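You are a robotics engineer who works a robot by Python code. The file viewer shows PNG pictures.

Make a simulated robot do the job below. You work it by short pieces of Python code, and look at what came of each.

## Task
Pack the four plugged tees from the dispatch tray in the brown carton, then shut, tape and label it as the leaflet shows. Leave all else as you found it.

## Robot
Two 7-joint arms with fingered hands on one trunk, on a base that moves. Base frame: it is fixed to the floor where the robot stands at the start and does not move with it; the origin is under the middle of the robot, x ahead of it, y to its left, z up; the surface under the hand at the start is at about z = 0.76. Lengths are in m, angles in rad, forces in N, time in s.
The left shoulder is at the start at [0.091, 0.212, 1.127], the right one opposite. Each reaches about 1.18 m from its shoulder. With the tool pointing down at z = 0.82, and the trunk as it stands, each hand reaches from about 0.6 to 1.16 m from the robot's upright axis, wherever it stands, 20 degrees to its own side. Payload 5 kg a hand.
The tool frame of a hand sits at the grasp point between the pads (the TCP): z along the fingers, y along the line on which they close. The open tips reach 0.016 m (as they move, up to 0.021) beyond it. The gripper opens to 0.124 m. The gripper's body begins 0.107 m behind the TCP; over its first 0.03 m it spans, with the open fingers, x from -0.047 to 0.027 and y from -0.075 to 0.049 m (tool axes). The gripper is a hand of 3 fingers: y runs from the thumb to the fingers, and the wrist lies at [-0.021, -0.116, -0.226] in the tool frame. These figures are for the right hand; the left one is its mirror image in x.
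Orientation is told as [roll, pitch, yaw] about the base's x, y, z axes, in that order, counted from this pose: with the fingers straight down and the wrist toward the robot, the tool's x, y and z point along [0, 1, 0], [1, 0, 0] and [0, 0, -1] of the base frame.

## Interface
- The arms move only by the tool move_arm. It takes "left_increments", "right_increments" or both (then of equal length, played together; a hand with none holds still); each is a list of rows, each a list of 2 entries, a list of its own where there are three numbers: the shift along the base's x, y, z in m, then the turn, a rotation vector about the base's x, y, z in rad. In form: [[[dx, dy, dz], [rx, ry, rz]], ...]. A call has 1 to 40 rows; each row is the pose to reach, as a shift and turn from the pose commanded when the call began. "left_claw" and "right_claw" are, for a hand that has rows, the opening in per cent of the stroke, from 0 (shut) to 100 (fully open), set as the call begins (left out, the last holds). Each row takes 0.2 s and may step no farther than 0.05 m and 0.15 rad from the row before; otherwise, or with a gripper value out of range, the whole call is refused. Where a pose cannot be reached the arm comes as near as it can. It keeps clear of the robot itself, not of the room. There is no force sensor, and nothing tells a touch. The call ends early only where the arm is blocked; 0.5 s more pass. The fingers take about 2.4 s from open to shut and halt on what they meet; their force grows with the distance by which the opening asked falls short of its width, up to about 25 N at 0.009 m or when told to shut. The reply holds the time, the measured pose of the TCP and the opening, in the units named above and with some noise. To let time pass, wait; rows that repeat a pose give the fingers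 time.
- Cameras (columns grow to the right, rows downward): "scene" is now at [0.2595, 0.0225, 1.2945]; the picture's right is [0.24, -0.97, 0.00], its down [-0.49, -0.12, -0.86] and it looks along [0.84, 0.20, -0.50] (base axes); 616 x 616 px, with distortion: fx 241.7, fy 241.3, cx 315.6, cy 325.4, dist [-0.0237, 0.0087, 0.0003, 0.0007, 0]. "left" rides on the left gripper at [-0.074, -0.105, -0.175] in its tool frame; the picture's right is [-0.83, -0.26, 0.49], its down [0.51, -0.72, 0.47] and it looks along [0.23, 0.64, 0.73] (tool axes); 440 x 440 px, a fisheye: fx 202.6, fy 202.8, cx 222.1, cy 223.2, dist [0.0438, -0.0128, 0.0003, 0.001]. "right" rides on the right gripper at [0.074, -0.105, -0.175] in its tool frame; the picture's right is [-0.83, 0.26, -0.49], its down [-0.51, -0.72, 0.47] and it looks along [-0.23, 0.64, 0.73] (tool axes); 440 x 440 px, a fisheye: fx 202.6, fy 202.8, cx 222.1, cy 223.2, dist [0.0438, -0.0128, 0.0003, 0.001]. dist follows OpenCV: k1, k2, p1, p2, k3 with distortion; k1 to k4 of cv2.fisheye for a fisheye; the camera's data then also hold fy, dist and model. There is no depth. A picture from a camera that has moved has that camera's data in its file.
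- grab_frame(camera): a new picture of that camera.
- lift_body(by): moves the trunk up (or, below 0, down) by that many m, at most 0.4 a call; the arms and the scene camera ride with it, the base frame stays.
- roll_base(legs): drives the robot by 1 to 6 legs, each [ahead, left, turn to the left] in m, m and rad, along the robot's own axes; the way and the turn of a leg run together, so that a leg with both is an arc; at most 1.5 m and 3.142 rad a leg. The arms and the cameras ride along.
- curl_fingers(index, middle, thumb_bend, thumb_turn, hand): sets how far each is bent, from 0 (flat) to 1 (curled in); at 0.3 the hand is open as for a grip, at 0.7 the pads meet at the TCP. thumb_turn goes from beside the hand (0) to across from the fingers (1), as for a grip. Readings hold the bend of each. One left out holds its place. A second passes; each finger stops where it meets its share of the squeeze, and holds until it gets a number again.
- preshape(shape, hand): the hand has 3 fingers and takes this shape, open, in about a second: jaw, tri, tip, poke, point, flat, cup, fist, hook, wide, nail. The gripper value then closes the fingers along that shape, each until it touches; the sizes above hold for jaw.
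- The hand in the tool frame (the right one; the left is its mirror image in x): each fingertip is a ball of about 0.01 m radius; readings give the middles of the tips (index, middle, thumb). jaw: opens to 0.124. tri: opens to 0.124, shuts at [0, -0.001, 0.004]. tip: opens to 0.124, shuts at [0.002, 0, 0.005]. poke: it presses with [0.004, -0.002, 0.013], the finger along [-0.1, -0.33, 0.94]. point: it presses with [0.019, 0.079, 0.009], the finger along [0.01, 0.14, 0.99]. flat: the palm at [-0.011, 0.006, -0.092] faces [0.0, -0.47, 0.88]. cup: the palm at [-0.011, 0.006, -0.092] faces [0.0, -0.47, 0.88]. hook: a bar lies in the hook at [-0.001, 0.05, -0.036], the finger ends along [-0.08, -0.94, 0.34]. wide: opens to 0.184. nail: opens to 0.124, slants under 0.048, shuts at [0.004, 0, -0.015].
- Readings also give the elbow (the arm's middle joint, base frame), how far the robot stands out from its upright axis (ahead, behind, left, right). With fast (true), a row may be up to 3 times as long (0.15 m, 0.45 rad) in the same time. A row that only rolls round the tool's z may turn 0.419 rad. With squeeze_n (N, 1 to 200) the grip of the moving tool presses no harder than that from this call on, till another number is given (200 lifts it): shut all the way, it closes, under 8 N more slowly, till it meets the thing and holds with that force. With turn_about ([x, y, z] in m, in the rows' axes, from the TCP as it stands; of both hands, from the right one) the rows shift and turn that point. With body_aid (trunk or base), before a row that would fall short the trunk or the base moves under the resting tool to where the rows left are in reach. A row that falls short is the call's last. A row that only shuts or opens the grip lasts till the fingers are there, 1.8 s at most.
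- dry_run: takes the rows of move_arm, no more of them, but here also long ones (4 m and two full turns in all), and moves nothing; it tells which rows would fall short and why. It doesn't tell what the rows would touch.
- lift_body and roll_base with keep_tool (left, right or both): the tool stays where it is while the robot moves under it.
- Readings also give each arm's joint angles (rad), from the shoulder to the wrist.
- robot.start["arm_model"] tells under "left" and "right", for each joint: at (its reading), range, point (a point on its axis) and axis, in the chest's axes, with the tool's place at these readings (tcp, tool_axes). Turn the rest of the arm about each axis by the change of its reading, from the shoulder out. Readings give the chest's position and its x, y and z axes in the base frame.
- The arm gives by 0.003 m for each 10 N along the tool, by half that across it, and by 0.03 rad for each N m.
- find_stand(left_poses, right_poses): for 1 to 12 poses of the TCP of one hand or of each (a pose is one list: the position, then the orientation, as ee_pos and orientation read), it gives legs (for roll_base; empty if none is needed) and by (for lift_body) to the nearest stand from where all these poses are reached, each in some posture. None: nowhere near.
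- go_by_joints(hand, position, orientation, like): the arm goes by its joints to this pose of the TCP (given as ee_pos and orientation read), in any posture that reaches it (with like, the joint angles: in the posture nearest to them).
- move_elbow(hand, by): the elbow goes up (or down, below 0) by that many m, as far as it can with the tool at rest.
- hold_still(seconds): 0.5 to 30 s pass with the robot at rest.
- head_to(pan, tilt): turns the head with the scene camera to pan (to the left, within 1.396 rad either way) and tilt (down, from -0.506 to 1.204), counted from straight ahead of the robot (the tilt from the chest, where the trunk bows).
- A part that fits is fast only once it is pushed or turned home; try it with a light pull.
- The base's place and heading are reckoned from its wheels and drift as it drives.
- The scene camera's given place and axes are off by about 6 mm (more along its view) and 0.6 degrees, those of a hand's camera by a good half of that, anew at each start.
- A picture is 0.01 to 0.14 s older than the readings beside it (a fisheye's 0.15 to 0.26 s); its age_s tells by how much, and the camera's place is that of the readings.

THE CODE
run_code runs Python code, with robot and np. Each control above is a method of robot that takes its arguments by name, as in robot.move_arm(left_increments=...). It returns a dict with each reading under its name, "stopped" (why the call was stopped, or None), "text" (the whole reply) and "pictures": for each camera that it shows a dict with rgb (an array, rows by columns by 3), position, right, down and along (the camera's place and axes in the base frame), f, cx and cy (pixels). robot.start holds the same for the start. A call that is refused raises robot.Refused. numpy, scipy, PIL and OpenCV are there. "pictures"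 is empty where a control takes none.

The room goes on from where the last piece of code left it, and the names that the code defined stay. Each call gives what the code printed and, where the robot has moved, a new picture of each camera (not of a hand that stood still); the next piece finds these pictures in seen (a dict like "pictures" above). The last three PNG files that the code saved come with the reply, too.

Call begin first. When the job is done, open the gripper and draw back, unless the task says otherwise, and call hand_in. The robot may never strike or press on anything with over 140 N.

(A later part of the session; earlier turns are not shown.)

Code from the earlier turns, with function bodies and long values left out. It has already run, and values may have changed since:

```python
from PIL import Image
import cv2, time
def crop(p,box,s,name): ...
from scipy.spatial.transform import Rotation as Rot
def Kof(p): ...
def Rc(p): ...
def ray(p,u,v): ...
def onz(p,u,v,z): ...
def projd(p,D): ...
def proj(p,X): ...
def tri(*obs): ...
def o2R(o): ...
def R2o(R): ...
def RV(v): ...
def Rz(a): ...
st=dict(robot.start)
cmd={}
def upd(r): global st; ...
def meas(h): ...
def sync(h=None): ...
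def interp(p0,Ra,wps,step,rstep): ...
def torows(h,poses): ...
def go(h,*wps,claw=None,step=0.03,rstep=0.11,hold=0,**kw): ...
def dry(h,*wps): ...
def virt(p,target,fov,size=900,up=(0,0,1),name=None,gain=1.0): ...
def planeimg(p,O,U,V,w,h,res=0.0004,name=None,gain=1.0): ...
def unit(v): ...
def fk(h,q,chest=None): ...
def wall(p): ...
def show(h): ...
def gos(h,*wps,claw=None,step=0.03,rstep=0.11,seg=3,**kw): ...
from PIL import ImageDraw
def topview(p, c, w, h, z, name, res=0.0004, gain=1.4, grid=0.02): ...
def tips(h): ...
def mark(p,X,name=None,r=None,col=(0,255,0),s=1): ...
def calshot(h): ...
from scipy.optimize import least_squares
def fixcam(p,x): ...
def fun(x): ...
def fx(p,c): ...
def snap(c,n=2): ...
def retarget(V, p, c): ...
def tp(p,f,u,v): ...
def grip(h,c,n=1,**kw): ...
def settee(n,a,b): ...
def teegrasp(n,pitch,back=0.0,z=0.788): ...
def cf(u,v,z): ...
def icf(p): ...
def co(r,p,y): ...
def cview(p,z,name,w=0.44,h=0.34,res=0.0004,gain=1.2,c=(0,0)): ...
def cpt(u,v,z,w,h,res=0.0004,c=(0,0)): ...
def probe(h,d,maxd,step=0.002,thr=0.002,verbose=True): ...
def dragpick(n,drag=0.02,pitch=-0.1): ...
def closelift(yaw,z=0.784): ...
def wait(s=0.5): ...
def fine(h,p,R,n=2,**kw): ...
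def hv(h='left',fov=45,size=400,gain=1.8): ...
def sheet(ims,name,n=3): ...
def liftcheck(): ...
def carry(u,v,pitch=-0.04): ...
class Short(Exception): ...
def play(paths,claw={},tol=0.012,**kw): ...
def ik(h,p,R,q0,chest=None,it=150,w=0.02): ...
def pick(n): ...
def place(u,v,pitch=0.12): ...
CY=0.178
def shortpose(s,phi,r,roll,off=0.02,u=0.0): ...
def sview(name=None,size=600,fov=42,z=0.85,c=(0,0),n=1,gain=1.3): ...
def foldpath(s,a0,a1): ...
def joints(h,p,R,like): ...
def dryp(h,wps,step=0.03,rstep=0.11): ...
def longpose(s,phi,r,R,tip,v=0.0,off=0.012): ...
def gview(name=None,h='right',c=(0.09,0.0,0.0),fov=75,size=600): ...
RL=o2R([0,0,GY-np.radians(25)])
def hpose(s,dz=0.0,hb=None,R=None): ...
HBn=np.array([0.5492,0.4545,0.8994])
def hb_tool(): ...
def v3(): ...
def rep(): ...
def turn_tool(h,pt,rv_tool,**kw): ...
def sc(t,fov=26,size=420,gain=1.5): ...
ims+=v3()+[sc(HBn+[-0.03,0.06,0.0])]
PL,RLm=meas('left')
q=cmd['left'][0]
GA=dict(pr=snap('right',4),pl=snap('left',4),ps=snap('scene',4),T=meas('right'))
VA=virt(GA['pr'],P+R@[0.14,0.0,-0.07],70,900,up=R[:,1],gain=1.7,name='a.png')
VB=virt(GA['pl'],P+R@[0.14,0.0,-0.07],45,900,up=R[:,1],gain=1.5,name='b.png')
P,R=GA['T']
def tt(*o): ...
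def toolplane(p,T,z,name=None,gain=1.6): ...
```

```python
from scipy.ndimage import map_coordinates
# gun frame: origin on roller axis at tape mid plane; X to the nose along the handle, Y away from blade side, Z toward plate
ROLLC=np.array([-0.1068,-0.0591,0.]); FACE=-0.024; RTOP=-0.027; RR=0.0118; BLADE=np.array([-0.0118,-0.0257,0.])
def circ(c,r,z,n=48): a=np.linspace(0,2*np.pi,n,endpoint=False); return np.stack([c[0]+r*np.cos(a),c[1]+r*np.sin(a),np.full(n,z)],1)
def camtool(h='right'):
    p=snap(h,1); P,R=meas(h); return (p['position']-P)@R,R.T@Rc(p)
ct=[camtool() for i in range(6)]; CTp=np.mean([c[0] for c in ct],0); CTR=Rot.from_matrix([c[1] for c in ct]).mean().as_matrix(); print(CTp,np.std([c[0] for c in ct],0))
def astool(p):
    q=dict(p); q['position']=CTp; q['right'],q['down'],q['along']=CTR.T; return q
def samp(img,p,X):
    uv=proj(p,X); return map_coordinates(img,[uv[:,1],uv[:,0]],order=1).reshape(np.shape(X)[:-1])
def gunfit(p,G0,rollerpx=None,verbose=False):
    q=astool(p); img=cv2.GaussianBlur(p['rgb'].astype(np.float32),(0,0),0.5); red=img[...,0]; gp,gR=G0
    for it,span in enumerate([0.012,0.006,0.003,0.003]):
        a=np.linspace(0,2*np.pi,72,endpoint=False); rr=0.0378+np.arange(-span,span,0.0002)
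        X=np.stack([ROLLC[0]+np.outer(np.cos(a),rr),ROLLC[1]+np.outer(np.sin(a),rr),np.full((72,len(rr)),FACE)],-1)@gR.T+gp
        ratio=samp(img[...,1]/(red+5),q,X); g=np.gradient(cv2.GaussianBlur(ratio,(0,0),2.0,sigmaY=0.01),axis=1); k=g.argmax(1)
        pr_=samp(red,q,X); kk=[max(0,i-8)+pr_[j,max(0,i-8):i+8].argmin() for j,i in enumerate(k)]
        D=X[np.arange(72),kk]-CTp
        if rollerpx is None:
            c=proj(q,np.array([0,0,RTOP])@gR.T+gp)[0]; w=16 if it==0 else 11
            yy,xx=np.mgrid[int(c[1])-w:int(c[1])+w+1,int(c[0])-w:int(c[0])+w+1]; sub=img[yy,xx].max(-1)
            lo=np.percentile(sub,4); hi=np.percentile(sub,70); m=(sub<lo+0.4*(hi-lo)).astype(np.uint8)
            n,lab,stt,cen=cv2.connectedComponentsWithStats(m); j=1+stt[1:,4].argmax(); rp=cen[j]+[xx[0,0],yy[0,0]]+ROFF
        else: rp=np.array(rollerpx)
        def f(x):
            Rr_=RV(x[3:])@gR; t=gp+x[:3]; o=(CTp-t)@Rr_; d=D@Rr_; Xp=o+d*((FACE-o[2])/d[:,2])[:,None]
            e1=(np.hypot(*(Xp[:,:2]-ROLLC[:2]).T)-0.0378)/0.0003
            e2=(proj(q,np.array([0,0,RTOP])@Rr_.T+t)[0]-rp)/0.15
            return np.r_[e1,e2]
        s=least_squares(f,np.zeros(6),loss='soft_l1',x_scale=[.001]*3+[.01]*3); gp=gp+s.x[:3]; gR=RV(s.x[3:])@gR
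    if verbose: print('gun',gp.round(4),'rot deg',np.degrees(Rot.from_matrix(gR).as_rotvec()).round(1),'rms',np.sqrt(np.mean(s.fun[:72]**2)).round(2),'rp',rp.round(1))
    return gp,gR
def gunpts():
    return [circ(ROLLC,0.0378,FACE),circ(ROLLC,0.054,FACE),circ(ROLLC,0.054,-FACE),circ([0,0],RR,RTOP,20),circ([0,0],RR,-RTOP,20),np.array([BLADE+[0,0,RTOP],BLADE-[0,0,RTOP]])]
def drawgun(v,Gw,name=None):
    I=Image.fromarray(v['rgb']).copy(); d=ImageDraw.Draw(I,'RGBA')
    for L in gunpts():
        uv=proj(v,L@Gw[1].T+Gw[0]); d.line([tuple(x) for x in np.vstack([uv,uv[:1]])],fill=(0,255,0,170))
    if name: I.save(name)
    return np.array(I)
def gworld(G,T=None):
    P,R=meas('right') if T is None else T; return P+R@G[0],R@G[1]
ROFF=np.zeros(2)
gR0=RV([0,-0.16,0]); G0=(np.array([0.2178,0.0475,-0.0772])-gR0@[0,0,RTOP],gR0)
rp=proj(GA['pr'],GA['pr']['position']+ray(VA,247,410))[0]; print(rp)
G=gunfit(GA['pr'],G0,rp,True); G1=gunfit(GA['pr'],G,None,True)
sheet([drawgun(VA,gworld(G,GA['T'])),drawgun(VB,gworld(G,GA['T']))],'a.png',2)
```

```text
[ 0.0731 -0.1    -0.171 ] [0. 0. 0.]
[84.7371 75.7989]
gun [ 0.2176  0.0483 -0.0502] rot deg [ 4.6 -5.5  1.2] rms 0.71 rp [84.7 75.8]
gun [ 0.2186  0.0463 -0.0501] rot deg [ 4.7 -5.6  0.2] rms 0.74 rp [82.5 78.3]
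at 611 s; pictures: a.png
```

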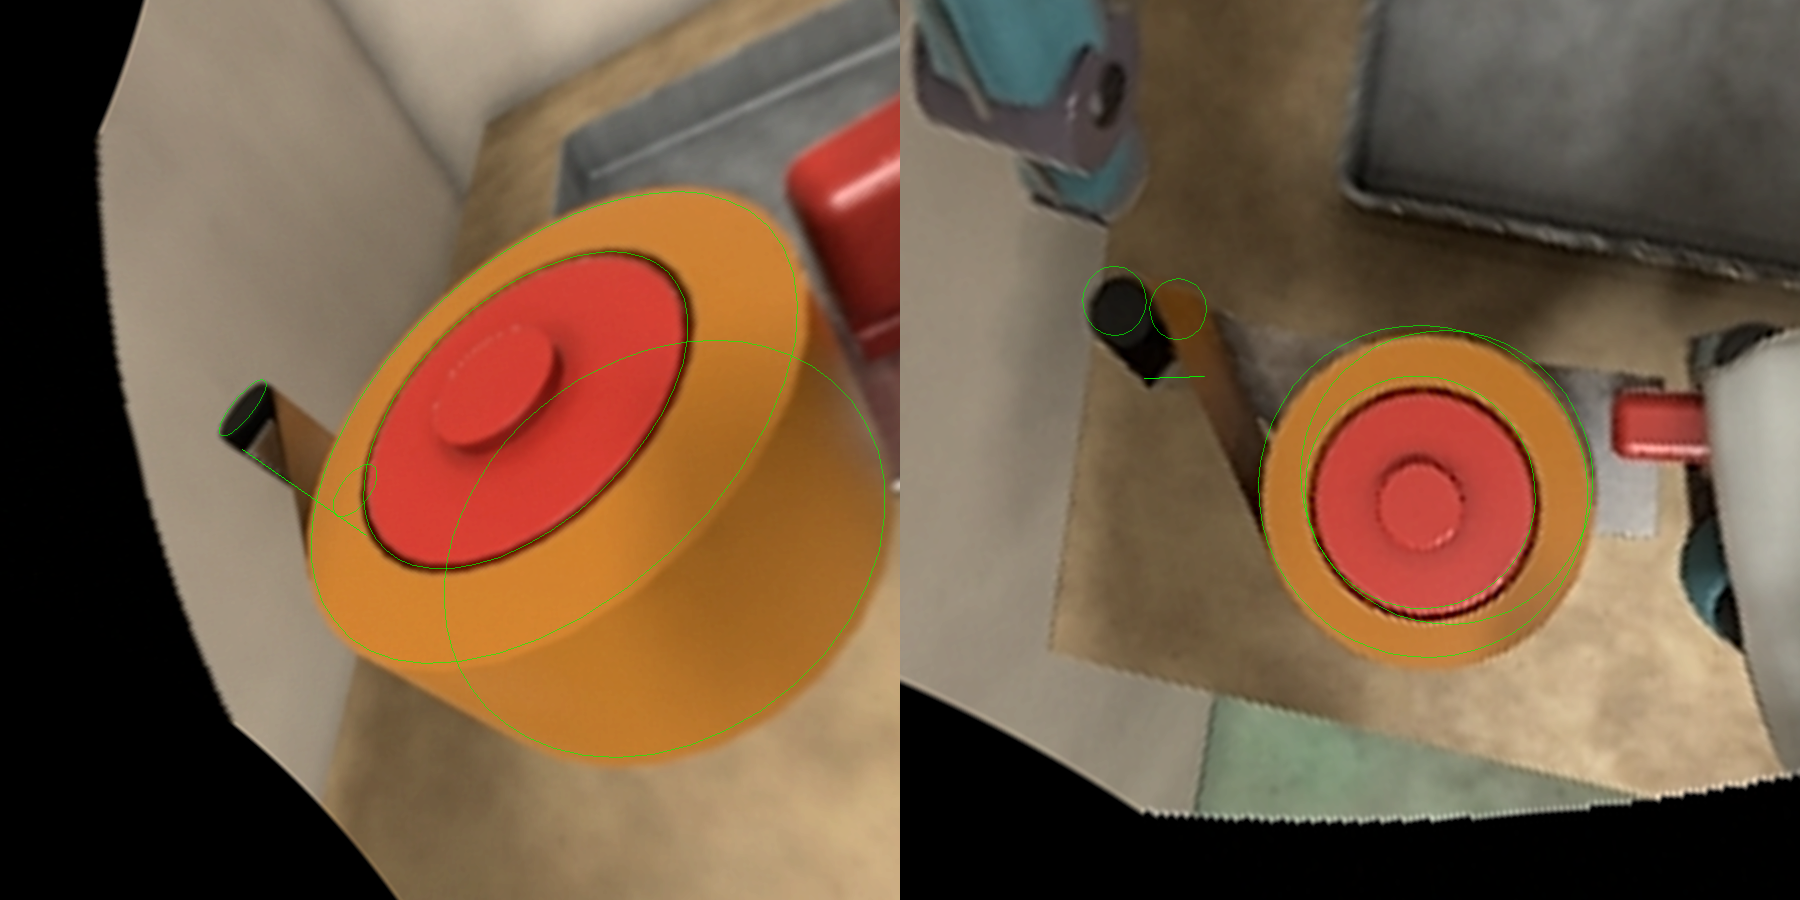

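```python
ROFF=np.array([2.0,-2.2])
def gunR(th):
    a=np.radians(th); X=np.array([0,np.cos(a),-np.sin(a)]); Y=np.array([0,np.sin(a),np.cos(a)]); return Rz(CY)@np.stack([X,Y,[1,0,0]],1)
def gunpose(u,v,z,th,Gx=None):
    Gx=G if Gx is None else Gx
    R=gunR(th)@Gx[1].T; return cf(u,v,z)-R@Gx[0],R
plan=[(0,-0.18,0.83,65),(0,-0.146,0.81,65),(0,-0.146,0.87,75),(0,-0.13,0.88,90),(0,0.0,0.88,105),(0,0.13,0.88,140),(0,0.146,0.87,158),(0,0.146,0.81,158),(0,0.146,0.81,125)]
q=np.array([1.1,0.8,-0.6,1.9,1.5,-0.6,0.0])
for w in plan:
    q,e,pts_=ik('right',*gunpose(*w),q); print(w,q.round(2),round(e,4),'elb',pts_[3].round(2),'wr',icf(pts_[5]).round(2))
sync('right'); P,R=cmd['right']
dryp('right',[(P+[0.02,-0.03,0.15],R),(np.array([0.62,0.15,1.05]),R),gunpose(-0.05,-0.05,1.0,90),gunpose(0,-0.2,0.95,70)]+[gunpose(*w) for w in plan])
```

```text
(0, -0.18, 0.83, 65) [ 0.68  0.57 -0.03  1.77  1.97 -0.57 -2.4 ] 0.0 elb [ 0.19 -0.51  0.86] wr [-0.14 -0.44  0.99]
(0, -0.146, 0.81, 65) [ 0.68  0.52 -0.06  1.78  1.92 -0.55 -2.41] 0.0 elb [ 0.19 -0.48  0.84] wr [-0.14 -0.41  0.97]
(0, -0.146, 0.87, 75) [ 0.84  0.76 -0.29  1.91  1.59 -0.38 -1.97] 0.0 elb [ 0.24 -0.56  0.93] wr [-0.14 -0.38  1.07]
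(0, -0.13, 0.88, 90) [ 1.02  0.74 -0.45  2.    1.05 -0.56 -1.57] 0.0 elb [ 0.3  -0.54  0.95] wr [-0.14 -0.3   1.14]
(0, 0.0, 0.88, 105) [ 1.2   0.41 -0.67  1.99  0.55 -0.94 -1.42] 0.0 elb [ 0.37 -0.38  0.93] wr [-0.14 -0.1   1.17]
(0, 0.13, 0.88, 140) [ 1.48 -0.05 -1.07  1.56  0.23 -1.33 -1.5 ] 0.0 elb [ 0.42 -0.15  1.01] wr [-0.14  0.22  1.18]
(0, 0.146, 0.87, 158) [ 1.55 -0.21 -1.23  1.29  0.2  -1.4  -1.58] 0.0 elb [ 0.41 -0.07  1.04] wr [-0.14  0.32  1.13]
(0, 0.146, 0.81, 158) [ 1.49 -0.2  -1.28  1.24  0.16 -1.32 -1.54] 0.0 elb [ 0.4  -0.08  1.01] wr [-0.14  0.32  1.07]
(0, 0.146, 0.81, 125) [ 1.37  0.08 -1.05  1.66  0.21 -1.09 -1.34] 0.0 elb [ 0.41 -0.21  0.96] wr [-0.14  0.15  1.12]
right every row is in reach
at 611 s; pictures: scene
```

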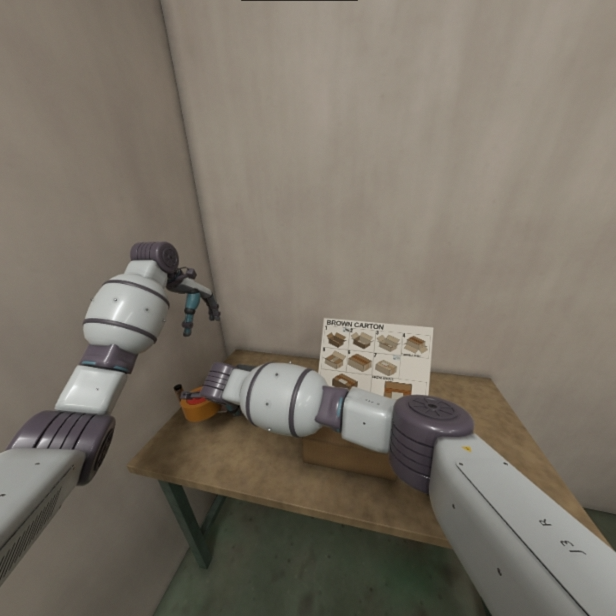

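```python
def gtrack(n=2,verbose=True):
    global G
    p=snap('right',n); Gn=gunfit(p,G,None,verbose); return Gn,p
go('right',(P+[0.0,-0.08,0.08],R),(np.array([0.60,0.20,1.05]),R),step=0.02); wait(); show('right'); G,p=gtrack()
go('right',gunpose(-0.03,-0.02,1.04,150),step=0.02,rstep=0.06); wait(); show('right'); G,p=gtrack(); print(st['right_fingertips'])
go('right',gunpose(-0.03,-0.02,1.0,100),step=0.02,rstep=0.06); wait(); show('right'); G,p=gtrack(); print(st['right_fingertips'])
Gw=gworld(G); v=virt(p,Gw[0]+Gw[1]@[-0.08,-0.03,0],70,600,gain=1.5); s=virt(snap('scene',2),Gw[0]+Gw[1]@[-0.1,-0.03,0],35,600,gain=1.3)
sheet([drawgun(v,Gw),drawgun(s,Gw)],'a.png',2)
```

```text
right [0.5991 0.1984 1.053 ] [-0.009  0.002  0.377] w 0.0398 err [-0.0009 -0.0016  0.003 ] q [1.937, 0.305, -1.388, 1.805, 0.895, -1.546, 1.239] elb [0.5051, -0.2972, 1.2061] 
gun [ 0.2165  0.0513 -0.0494] rot deg [ 4.6 -5.8  2.3] rms 0.69 rp [87.5 76. ]
right [0.6735 0.2194 1.1784] [-1.305  1.08   1.918] w 0.0398 err [-0.0011 -0.0001 -0.0002] q [2.438, 0.232, -1.845, 1.812, 0.986, -1.115, -0.986] elb [0.4713, -0.2719, 1.418] 
gun [ 0.2151  0.0609 -0.0505] rot deg [ 4.7 -5.4  4.9] rms 0.73 rp [95.7 73.1]
[[0.0086, -0.0075, -0.0627], [-0.0131, -0.0092, -0.0707], [0.0114, 0.013, -0.0114]]
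right [0.7036 0.0571 1.2178] [-1.445  0.261  1.838] w 0.0398 err [-0.0005 -0.0002  0.0012] q [2.14, 0.82, -1.576, 2.096, 0.567, -0.635, -0.545] elb [0.4266, -0.5322, 1.2829] 
gun [ 0.2156  0.06   -0.0514] rot deg [ 4.3 -5.2  4.4] rms 0.73 rp [94.8 72.1]
[[0.0077, -0.0073, -0.0624], [-0.0131, -0.0092, -0.0707], [0.0114, 0.013, -0.0114]]
at 629 s; pictures: scene, right, a.png
```

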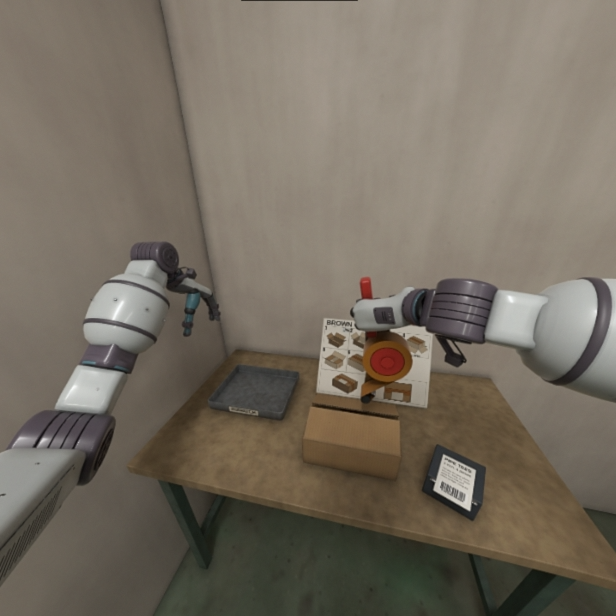

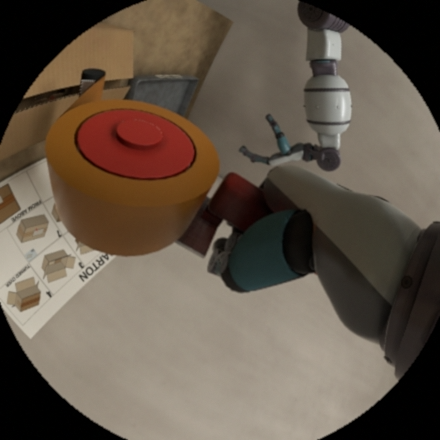

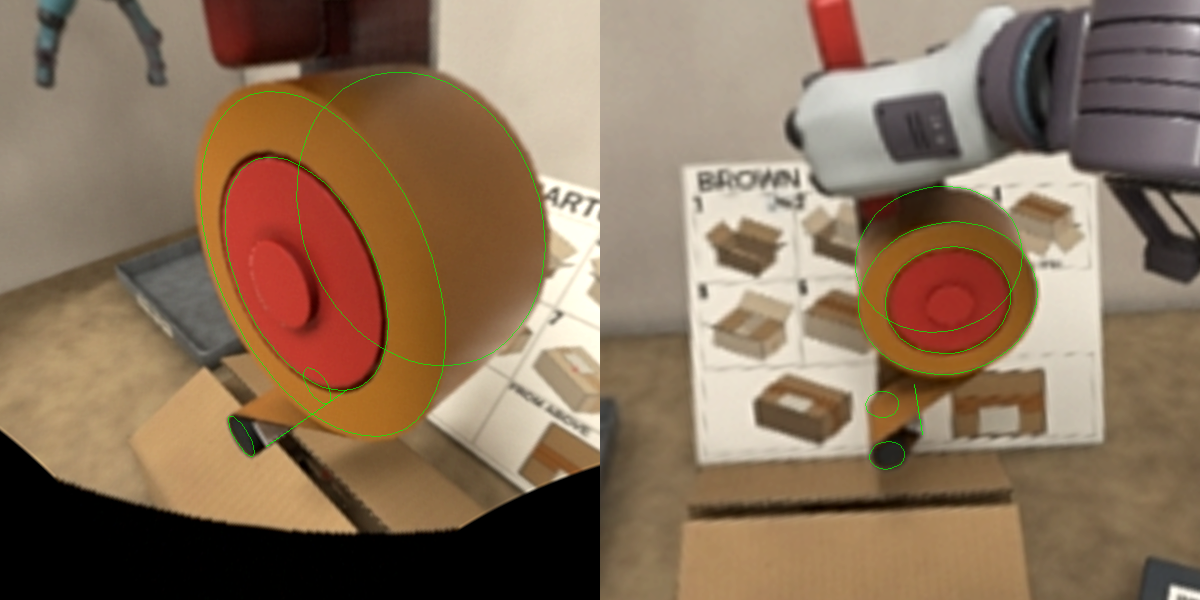

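```python
upd(robot.move_elbow(hand='right',by=-0.3)); show('right'); sync('right')
for th,v,z in [(70,-0.08,1.0),(40,-0.05,1.02),(70,-0.08,1.0),(100,-0.05,1.0)]:
    go('right',gunpose(-0.03,v,z,th),step=0.025,rstep=0.08); wait(); G,p=gtrack(); print(th,st['right_fingertips'],st['right_joint angles'],st['right_elbow'])
```

```text
right [0.7037 0.0571 1.2179] [-1.447  0.258  1.831] w 0.0399 err [-0.0004 -0.0002  0.0013] q [1.356, 0.468, -0.593, 2.096, 0.702, -1.121, -1.332] elb [0.4112, -0.4038, 0.9947] 
gun [ 0.2159  0.0605 -0.0536] rot deg [ 4.1 -4.6  4.4] rms 0.69 rp [95.5 70.2]
70 [[0.0077, -0.0073, -0.0624], [-0.0131, -0.0092, -0.0707], [0.0114, 0.013, -0.0114]] [0.949, 0.63, -0.192, 2.089, 1.129, -0.62, -1.461] [0.2873, -0.5084, 0.9138]
gun [ 0.2162  0.0581 -0.0545] rot deg [ 4.1 -4.5  3.7] rms 0.66 rp [93.7 69.5]
40 [[0.0077, -0.0073, -0.0624], [-0.0131, -0.0092, -0.0707], [0.0114, 0.013, -0.0114]] [0.709, 0.461, -0.026, 1.998, 1.723, -0.337, -1.878] [0.2002, -0.456, 0.8351]
gun [ 0.2155  0.0607 -0.0544] rot deg [ 4.1 -4.5  4.6] rms 0.87 rp [96.  69.3]
70 [[0.0077, -0.0073, -0.0624], [-0.0131, -0.0092, -0.0707], [0.0114, 0.013, -0.0114]] [0.951, 0.658, -0.216, 2.091, 1.114, -0.572, -1.426] [0.284, -0.5175, 0.9188]
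gun [ 0.2149  0.0644 -0.0541] rot deg [ 4.  -4.5  5.6] rms 0.69 rp [99.  68.9]
100 [[0.0077, -0.0073, -0.0624], [-0.0131, -0.0092, -0.0707], [0.0114, 0.013, -0.0114]] [1.321, 0.515, -0.546, 2.11, 0.747, -1.072, -1.375] [0.3999, -0.4322, 0.9885]
at 642 s; pictures: scene, right
```

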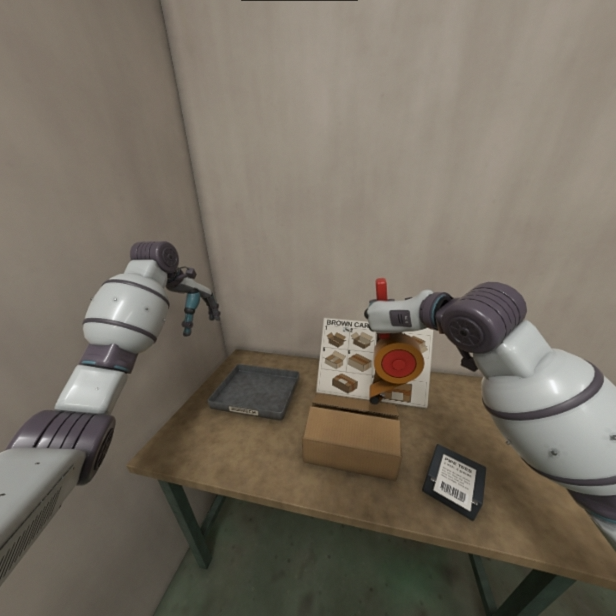

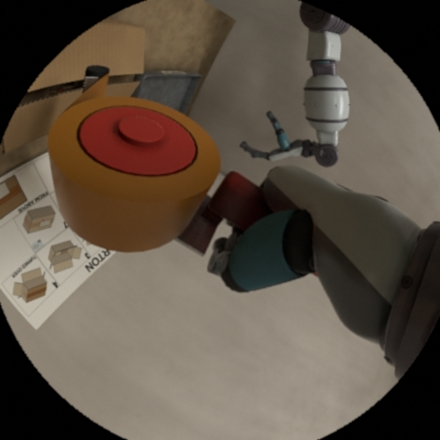

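```python
go('right',gunpose(-0.02,-0.22,0.97,72),step=0.025,rstep=0.08); show('right')
upd(robot.preshape(shape='jaw',hand='left')); sync('left')
gos('left',(cf(0.0,0.25,1.05),co(-0.2,-0.05,0)),(cf(0.0,0.08,0.97),co(-0.4,-0.1,0)),claw=36,seg=5); wait(1.0); show('left')
ftl=np.array(st['left_fingertips']); print(ftl)
for pit in (-0.05,-0.1,-0.15): print(pit,(ftl@co(-0.4,pit,0).T)[:,2])
pl=snap('left',3); cview(pl,0.866,'a.png',0.6,0.36,0.0005,c=(0,-0.08)); s=snap('scene',3); cview(s,0.866,'b.png',0.6,0.36,0.0005,c=(0,-0.08));
```

```text
right [ 0.7668 -0.2393  1.1623] [-1.505 -0.217  1.83 ] w 0.0399 err [-0.0008  0.0005  0.    ] q [0.84, 0.824, -0.061, 1.951, 1.651, -0.583, -1.911] elb [0.237, -0.5898, 0.954] 
left [0.6393 0.1461 0.9697] [-0.399 -0.103  0.178] w 0.0461 err [-0.003  -0.0016 -0.0003] q [0.948, 0.227, -0.19, 2.025, 0.461, -1.588, 0.534] elb [0.1774, 0.2874, 0.8454] wall 0.405 0.516
[[-0.0078  0.0318  0.0043]
 [ 0.0158  0.0319  0.0043]
 [-0.0006 -0.0327  0.003 ]]
-0.05 [ 0.0007 -0.0085 -0.0042]
-0.1 [ 0.0023 -0.0069 -0.0058]
-0.15 [ 0.0038 -0.0052 -0.0074]
at 653 s; pictures: scene, right, left, a.png, b.png
```

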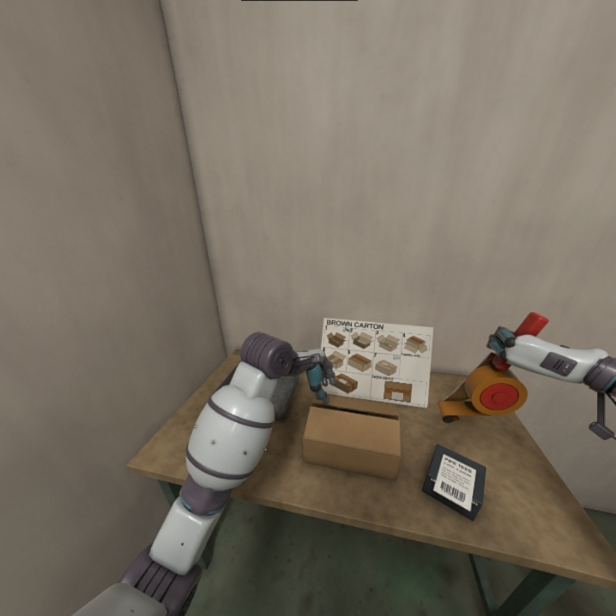

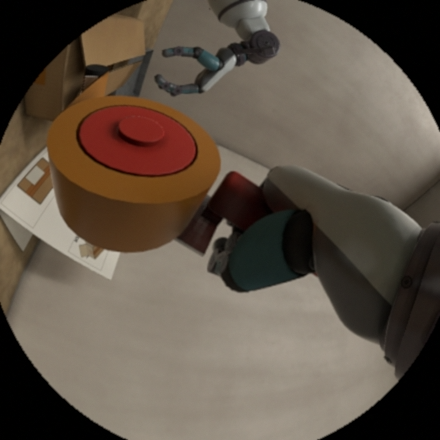

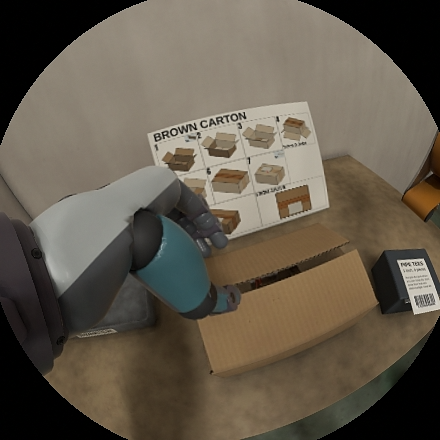

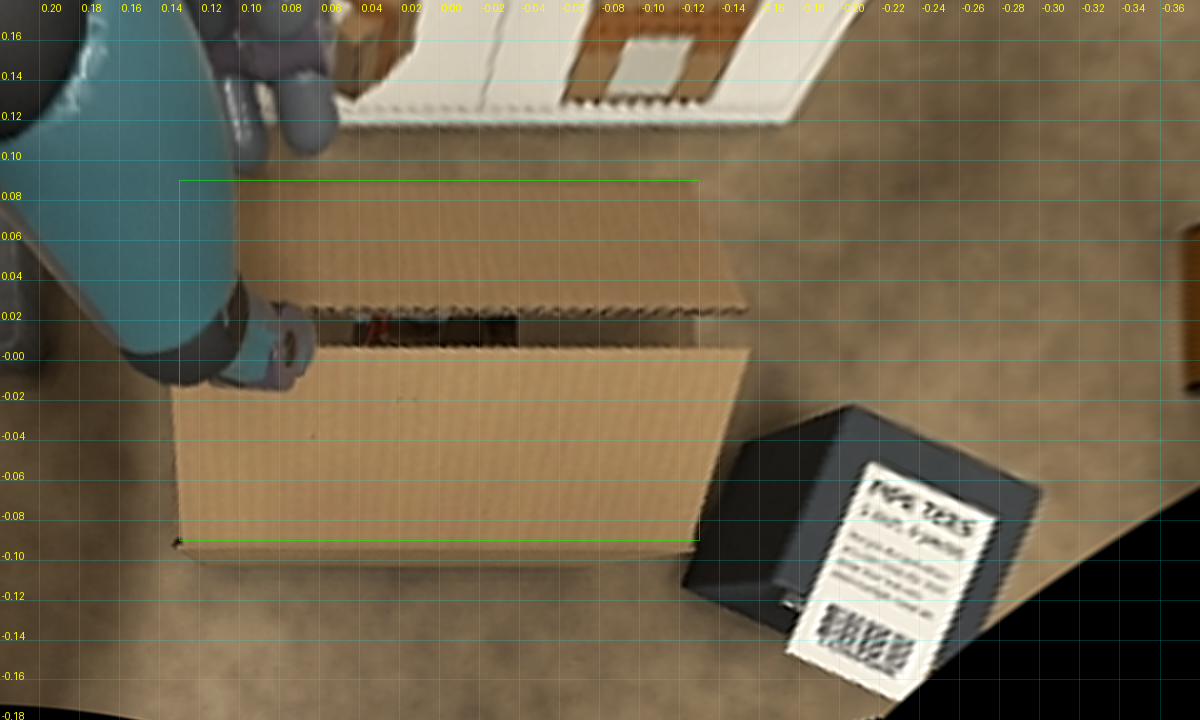

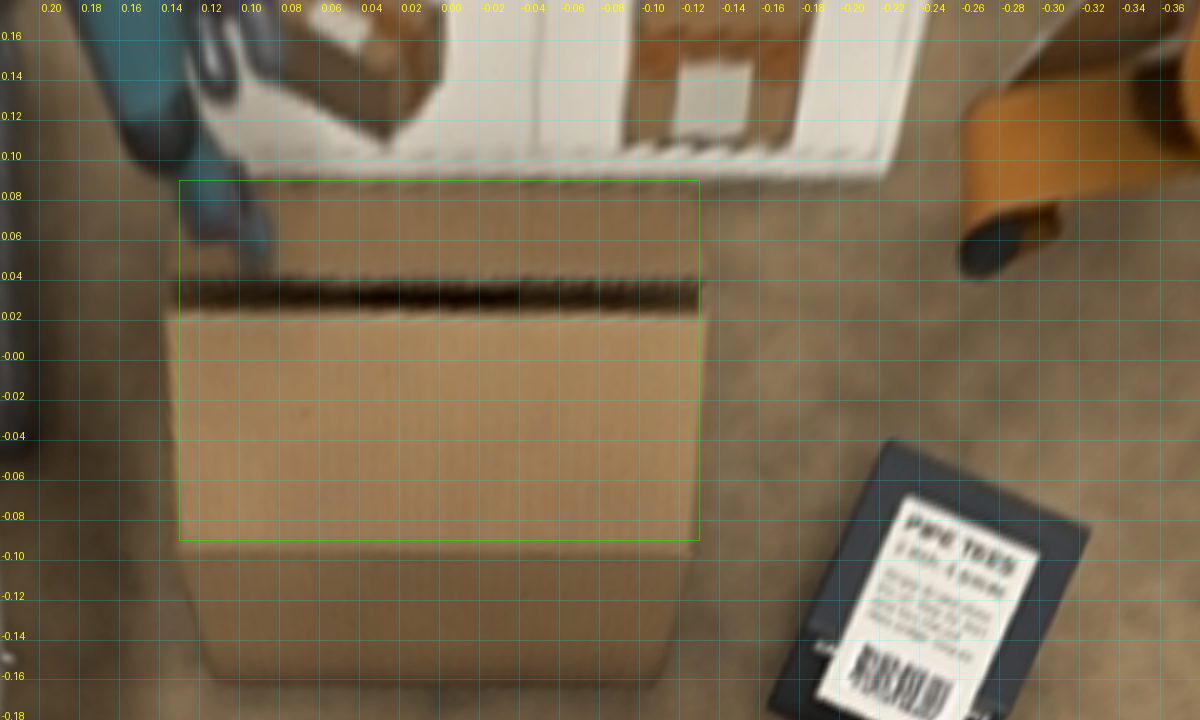

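```python
def cp(p,u,v): return (p,*proj(p,cpt(u,v,0.866,0.6,0.36,0.0005,(0,-0.08)))[0])
for n,a,b in [('blockFL',(853,405),(889,438)),('blockFR',(1044,488),(1091,527)),('labFL',(870,462),(906,495)),('labFR',(998,516),(1040,551)),('labNL',(786,651),(816,696)),('botNL',(682,584),(768,707)),('ridgeR',(750,349),(709,316))]:
    X,e=tri(cp(pl,*a),cp(s,*b)); print(n,icf(X),e)
upd(robot.move_elbow(hand='left',by=0.08)); sync('left')
RH=co(-0.4,-0.09,0)
fine('left',cf(-0.001,0.075,0.93),RH)
go('left',(cmd['left'][0]-[0,0,0.042],RH),step=0.006,hold=2); print(icf(tips('left')))
probe('left',[0,0,-1],0.014,thr=0.002); wait(); print(icf(tips('left'))); show('left')
pl=snap('left',3); cview(pl,0.868,'a.png',0.4,0.26,0.0004); sview('b.png',700,36,n=2);
```

```text
blockFL [-0.0116 -0.2373  0.8354] [0.0005 0.0005]
blockFR [-0.0574 -0.3447  0.8341] [0.0006 0.0006]
labFL [-0.0434 -0.2453  0.837 ] [0.0002 0.0002]
labFR [-0.0732 -0.3156  0.8374] [0.0002 0.0002]
labNL [-0.148  -0.1989  0.8363] [0.0009 0.0009]
botNL [-0.1071 -0.1954  0.7622] [0.0005 0.0005]
ridgeR [-0.0105 -0.1265  0.8994] [0.0003 0.0003]
[[ 0.0311  0.0662  0.8928]
 [ 0.031   0.0875  0.8832]
 [-0.0325  0.0724  0.8842]]
[(-0.8893, -0.0005), (-0.887, -0.0002), (-0.8851, -0.0003), (-0.884, -0.0012), (-0.8836, -0.0028)]
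[[ 0.0286  0.0666  0.8854]
 [ 0.0311  0.0875  0.878 ]
 [-0.0294  0.0731  0.8793]]
left [0.6413 0.1432 0.8839] [-0.398 -0.098  0.177] w 0.0433 err [0.0005 0.0024 0.0047] q [0.963, 0.545, -0.518, 1.958, 0.565, -1.244, 0.82] elb [0.1309, 0.4129, 0.8906] wall 0.272 0.519
at 663 s; pictures: scene, left, a.png, b.png
```

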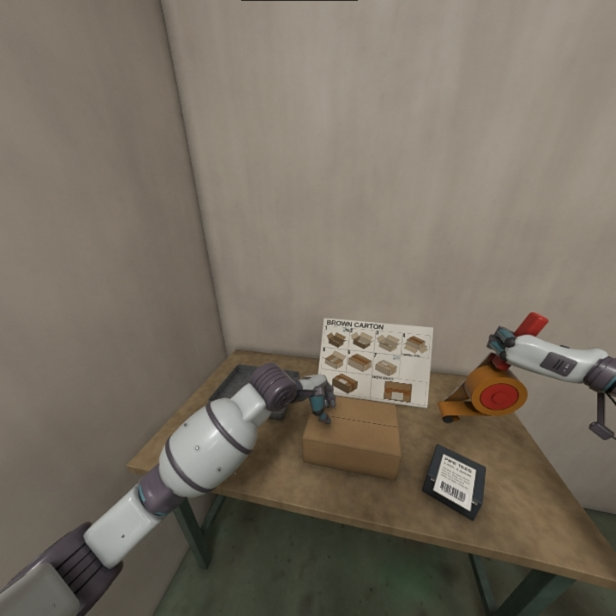

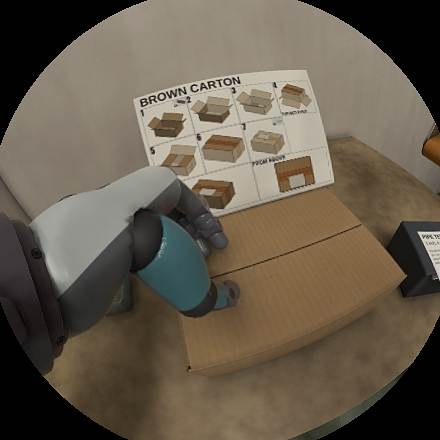

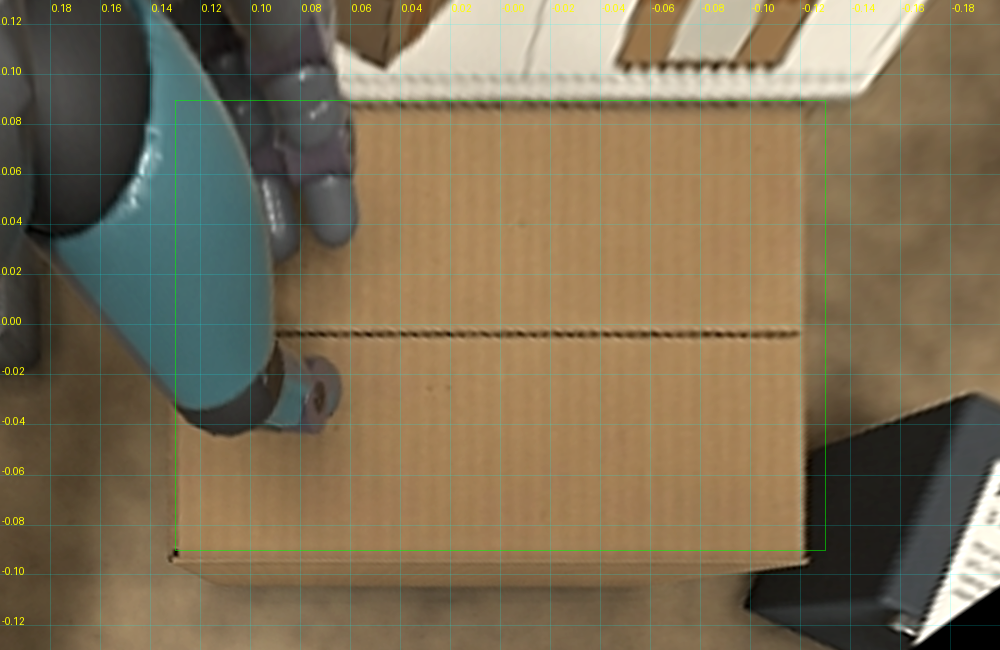

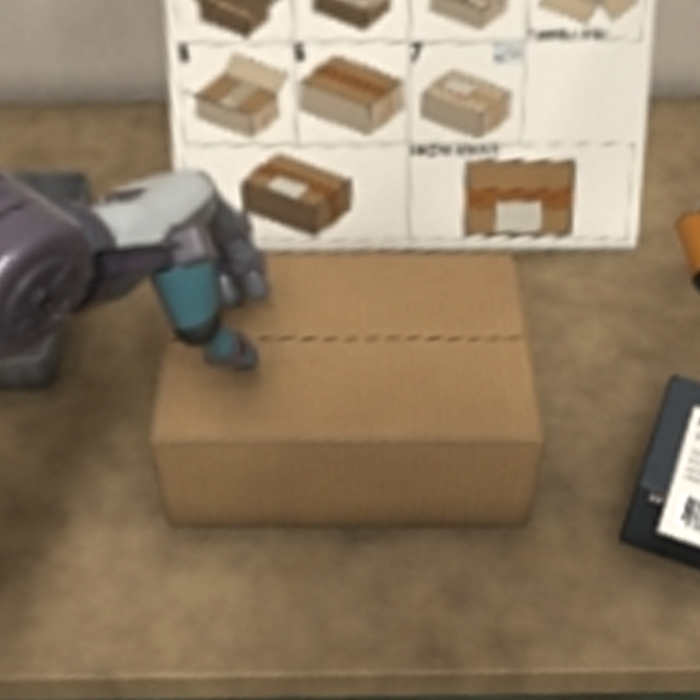

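```python
CC=cf(-0.003,0.002,0)
def gstate(n=2):
    Gn,p=gtrack(n,False); Gw=gworld(Gn); Rr_=Rz(CY).T@Gw[1]
    th=np.degrees(np.arctan2(-Rr_[2,0],Rr_[1,0])); P,R=meas('right')
    er=Rot.from_matrix(R@cmd['right'][1].T).as_rotvec()@Rz(CY)
    print('roller',icf(Gw[0]).round(4),'th %.1f'%th,'axis',Rr_[:,2].round(3),'| inhand',Gn[0].round(4),np.degrees(Rot.from_matrix(Gn[1]).as_rotvec()).round(1),'| arm err',((P-cmd['right'][0])@Rz(CY)).round(4),er.round(3))
    return Gn,p,Gw
def gviews(p,Gw,size=600,draw=False,fov=50):
    v=virt(p,Gw[0],fov,size,gain=1.7); s=virt(snap('scene',2),Gw[0]+[0,0,0.04],26,size,gain=1.4)
    return [drawgun(v,Gw),drawgun(s,Gw)] if draw else [v['rgb'],s['rgb']]
G,p,Gw=gstate()
go('right',gunpose(0,-0.168,0.90,76),step=0.02); wait(); G,p,Gw=gstate(); show('right')
go('right',gunpose(0,-0.162,0.84,76),step=0.012); wait(); G,p,Gw=gstate(); ims=gviews(p,Gw,draw=True)
go('right',gunpose(0,-0.160,0.813,76),step=0.007); wait(); G,p,Gw=gstate(); show('right'); ims+=gviews(p,Gw)
sheet(ims,'a.png',2)
```

```text
roller [-0.0211 -0.2229  0.9692] th 72.6 axis [ 1.     0.011 -0.006] | inhand [ 0.2157  0.0631 -0.0555] [ 3.9 -4.2  5.1] | arm err [-0.0017  0.0012  0.0001] [-0.001  0.001  0.007]
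roller [-0.0035 -0.1641  0.9003] th 75.6 axis [ 1.     0.003 -0.005] | inhand [ 0.2156  0.0638 -0.0557] [ 3.7 -4.1  5.2] | arm err [-0.0023  0.0023 -0.0007] [0.005 0.004 0.   ]
right [ 0.7698 -0.169   1.0988] [-1.508 -0.163  1.82 ] w 0.0399 err [-0.0027  0.0018 -0.0007] q [0.85, 0.742, -0.206, 1.951, 1.447, -0.51, -1.88] elb [0.2483, -0.5592, 0.9241] 
roller [-0.0012 -0.1608  0.8402] th 76.0 axis [ 1.     0.004 -0.004] | inhand [ 0.2159  0.0632 -0.0557] [ 3.7 -4.1  4.9] | arm err [-0.0001  0.0011 -0.0001] [0.005 0.004 0.004]
roller [-0.0007 -0.1622  0.8117] th 77.4 axis [ 1. -0. -0.] | inhand [ 0.2173  0.0607 -0.0555] [ 4.  -4.2  3.6] | arm err [-0.0003  0.0007  0.0005] [-0.002  0.002  0.003]
right [ 0.7707 -0.1632  1.013 ] [-1.511 -0.159  1.821] w 0.0399 err [-0.0004  0.0006  0.0005] q [0.749, 0.674, -0.211, 1.883, 1.59, -0.464, -2.159] elb [0.2143, -0.5376, 0.8884]
at 669 s; pictures: scene, right, a.png
```

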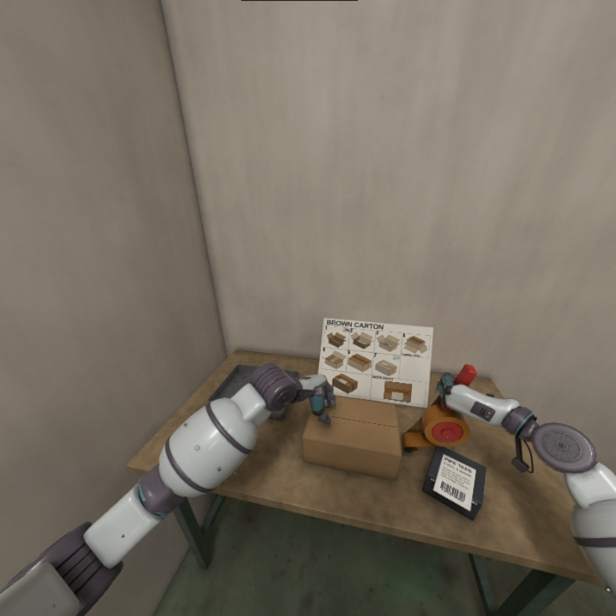

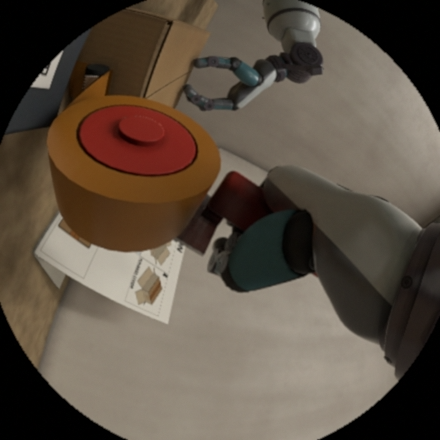

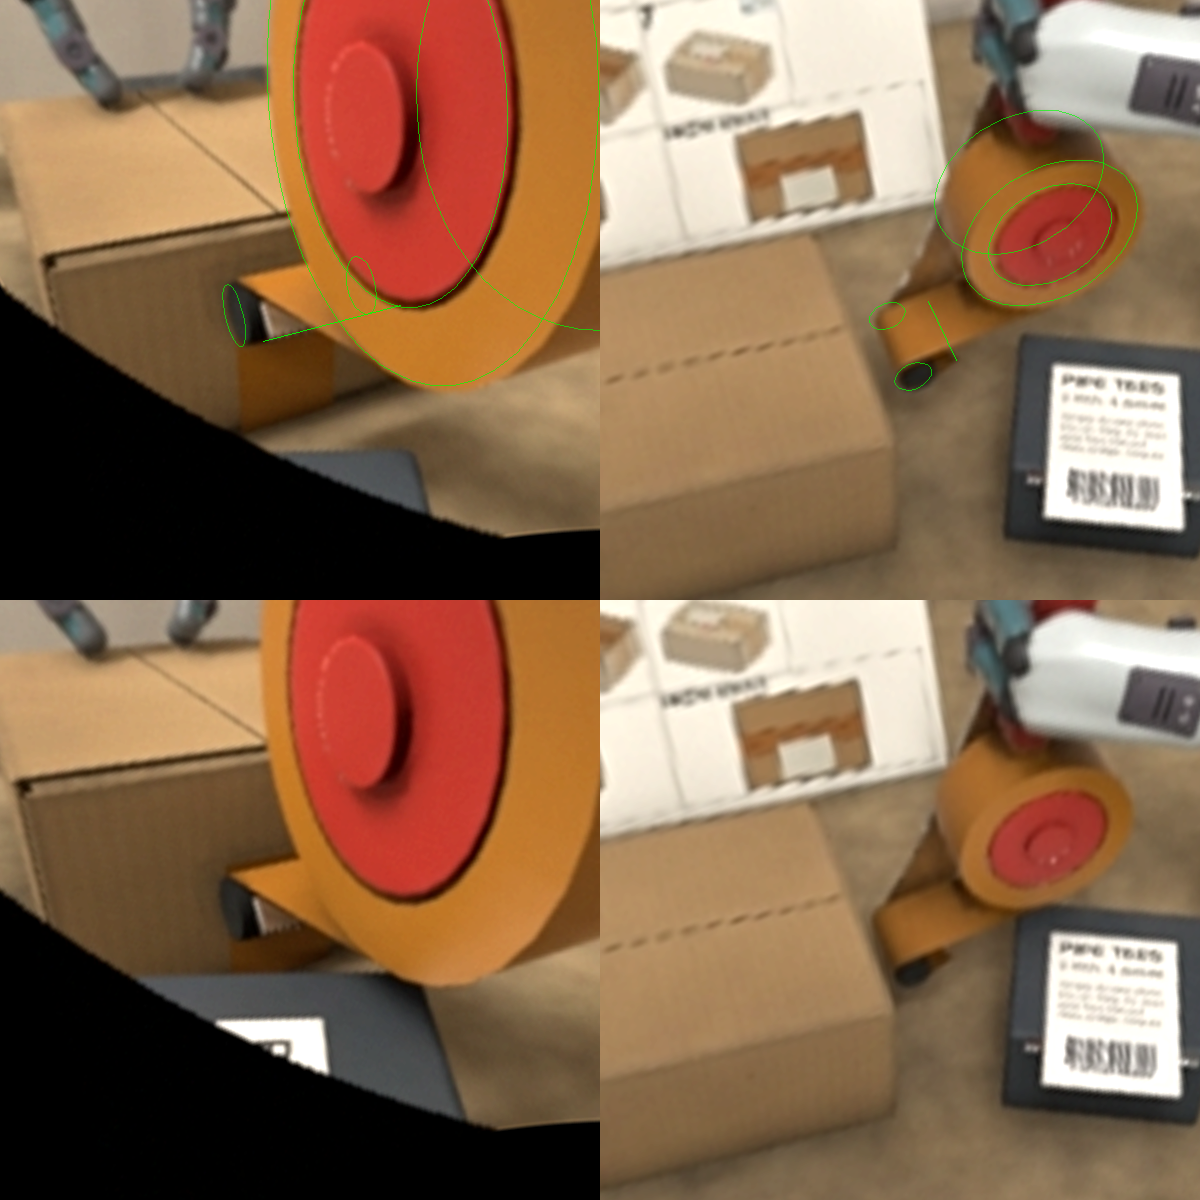

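```python
HP=np.array([-0.218,-0.039,0.])
Gref=(np.array([0.2158,0.0635,-0.0557]),RV(np.radians([3.7,-4.1,5.1]))); HPref=Gref[0]+Gref[1]@HP; print(HPref)
def gunfit2(p,G0):
    q=astool(p); img=cv2.GaussianBlur(p['rgb'].astype(np.float32),(0,0),0.5); red=img[...,0]; gp,gR=G0
    for it,span in enumerate([0.016,0.008,0.003,0.003]):
        a=np.linspace(0,2*np.pi,96,endpoint=False); rr=0.0378+np.arange(-span,span,0.0002)
        X=np.stack([ROLLC[0]+np.outer(np.cos(a),rr),ROLLC[1]+np.outer(np.sin(a),rr),np.full((96,len(rr)),FACE)],-1)@gR.T+gp
        ratio=samp(img[...,1]/(red+5),q,X); g=np.gradient(cv2.GaussianBlur(ratio,(0,0),2.0,sigmaY=0.01),axis=1); k=g.argmax(1)
        pr_=samp(red,q,X); kk=[max(0,i-8)+pr_[j,max(0,i-8):i+8].argmin() for j,i in enumerate(k)]
        D=X[np.arange(96),kk]-CTp
        def f(x):
            Rr_=RV(x[3:])@gR; t=gp+x[:3]; o=(CTp-t)@Rr_; d=D@Rr_; Xp=o+d*((FACE-o[2])/d[:,2])[:,None]
            e1=(np.hypot(*(Xp[:,:2]-ROLLC[:2]).T)-0.0378)/0.0003
            return np.r_[e1,(t+Rr_@HP-HPref)/[0.005,0.0002,0.0005]]
        s=least_squares(f,np.zeros(6),loss='soft_l1',x_scale=[.001]*3+[.01]*3); gp=gp+s.x[:3]; gR=RV(s.x[3:])@gR
    return gp,gR
Glast=Gref
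def gtrack(n=2,verbose=True):
    global Glast
    p=snap('right',n); Glast=gunfit2(p,Glast); return Glast,p
G,p,Gw=gstate(3)
go('right',gunpose(0,-0.150,0.812,76),step=0.004); wait(); gstate()
for v in (-0.146,-0.143,-0.140,-0.137,-0.134):
    go('right',gunpose(0,v,0.812,76),step=0.003,hold=1); print(v,end=' '); Gn,p,Gw=gstate()
sheet(gviews(p,Gw),'a.png',2)
```

```text
[ 0.0028  0.0059 -0.0743]
roller [-0.001  -0.1597  0.8137] th 75.9 axis [ 1.     0.002 -0.003] | inhand [ 0.2157  0.0635 -0.0558] [ 3.8 -4.1  5.1] | arm err [-0.0003  0.0007  0.0005] [-0.002  0.002  0.003]
roller [-0.0007 -0.1499  0.8125] th 75.9 axis [ 1.     0.003 -0.002] | inhand [ 0.2157  0.0636 -0.0557] [ 3.8 -4.1  5.1] | arm err [ 0.0001 -0.0002  0.0001] [0.002 0.003 0.002]
-0.146 roller [-0.0029 -0.1464  0.8131] th 75.9 axis [ 1.     0.003 -0.002] | inhand [ 0.2157  0.0636 -0.0557] [ 3.8 -4.1  5.1] | arm err [-0.0021 -0.0007  0.0007] [0.002 0.003 0.002]
-0.143 roller [-0.0017 -0.1425  0.8122] th 76.0 axis [ 1.     0.003 -0.003] | inhand [ 0.2157  0.0635 -0.0558] [ 3.8 -4.1  5.1] | arm err [-0.0009  0.0007  0.0001] [-0.     0.003  0.002]
-0.14 roller [-0.0031 -0.1434  0.8118] th 76.7 axis [ 1.     0.005 -0.005] | inhand [ 0.216   0.062  -0.0563] [ 3.9 -4.   4.7] | arm err [-0.0016 -0.0007  0.0004] [-0.005  0.003  0.005]
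-0.137 roller [-0.0028 -0.1419  0.8117] th 77.2 axis [ 1.     0.007 -0.006] | inhand [ 0.2164  0.0607 -0.0565] [ 3.7 -3.9  4.3] | arm err [-0.0011 -0.0002  0.0012] [-0.008  0.003  0.005]
-0.134 roller [-0.0041 -0.1417  0.8106] th 77.9 axis [ 1.     0.007 -0.009] | inhand [ 0.2168  0.0588 -0.0573] [ 3.7 -3.7  3.8] | arm err [-0.0017 -0.0005  0.001 ] [-0.012  0.004  0.004]
at 673 s; pictures: scene, right, a.png
```

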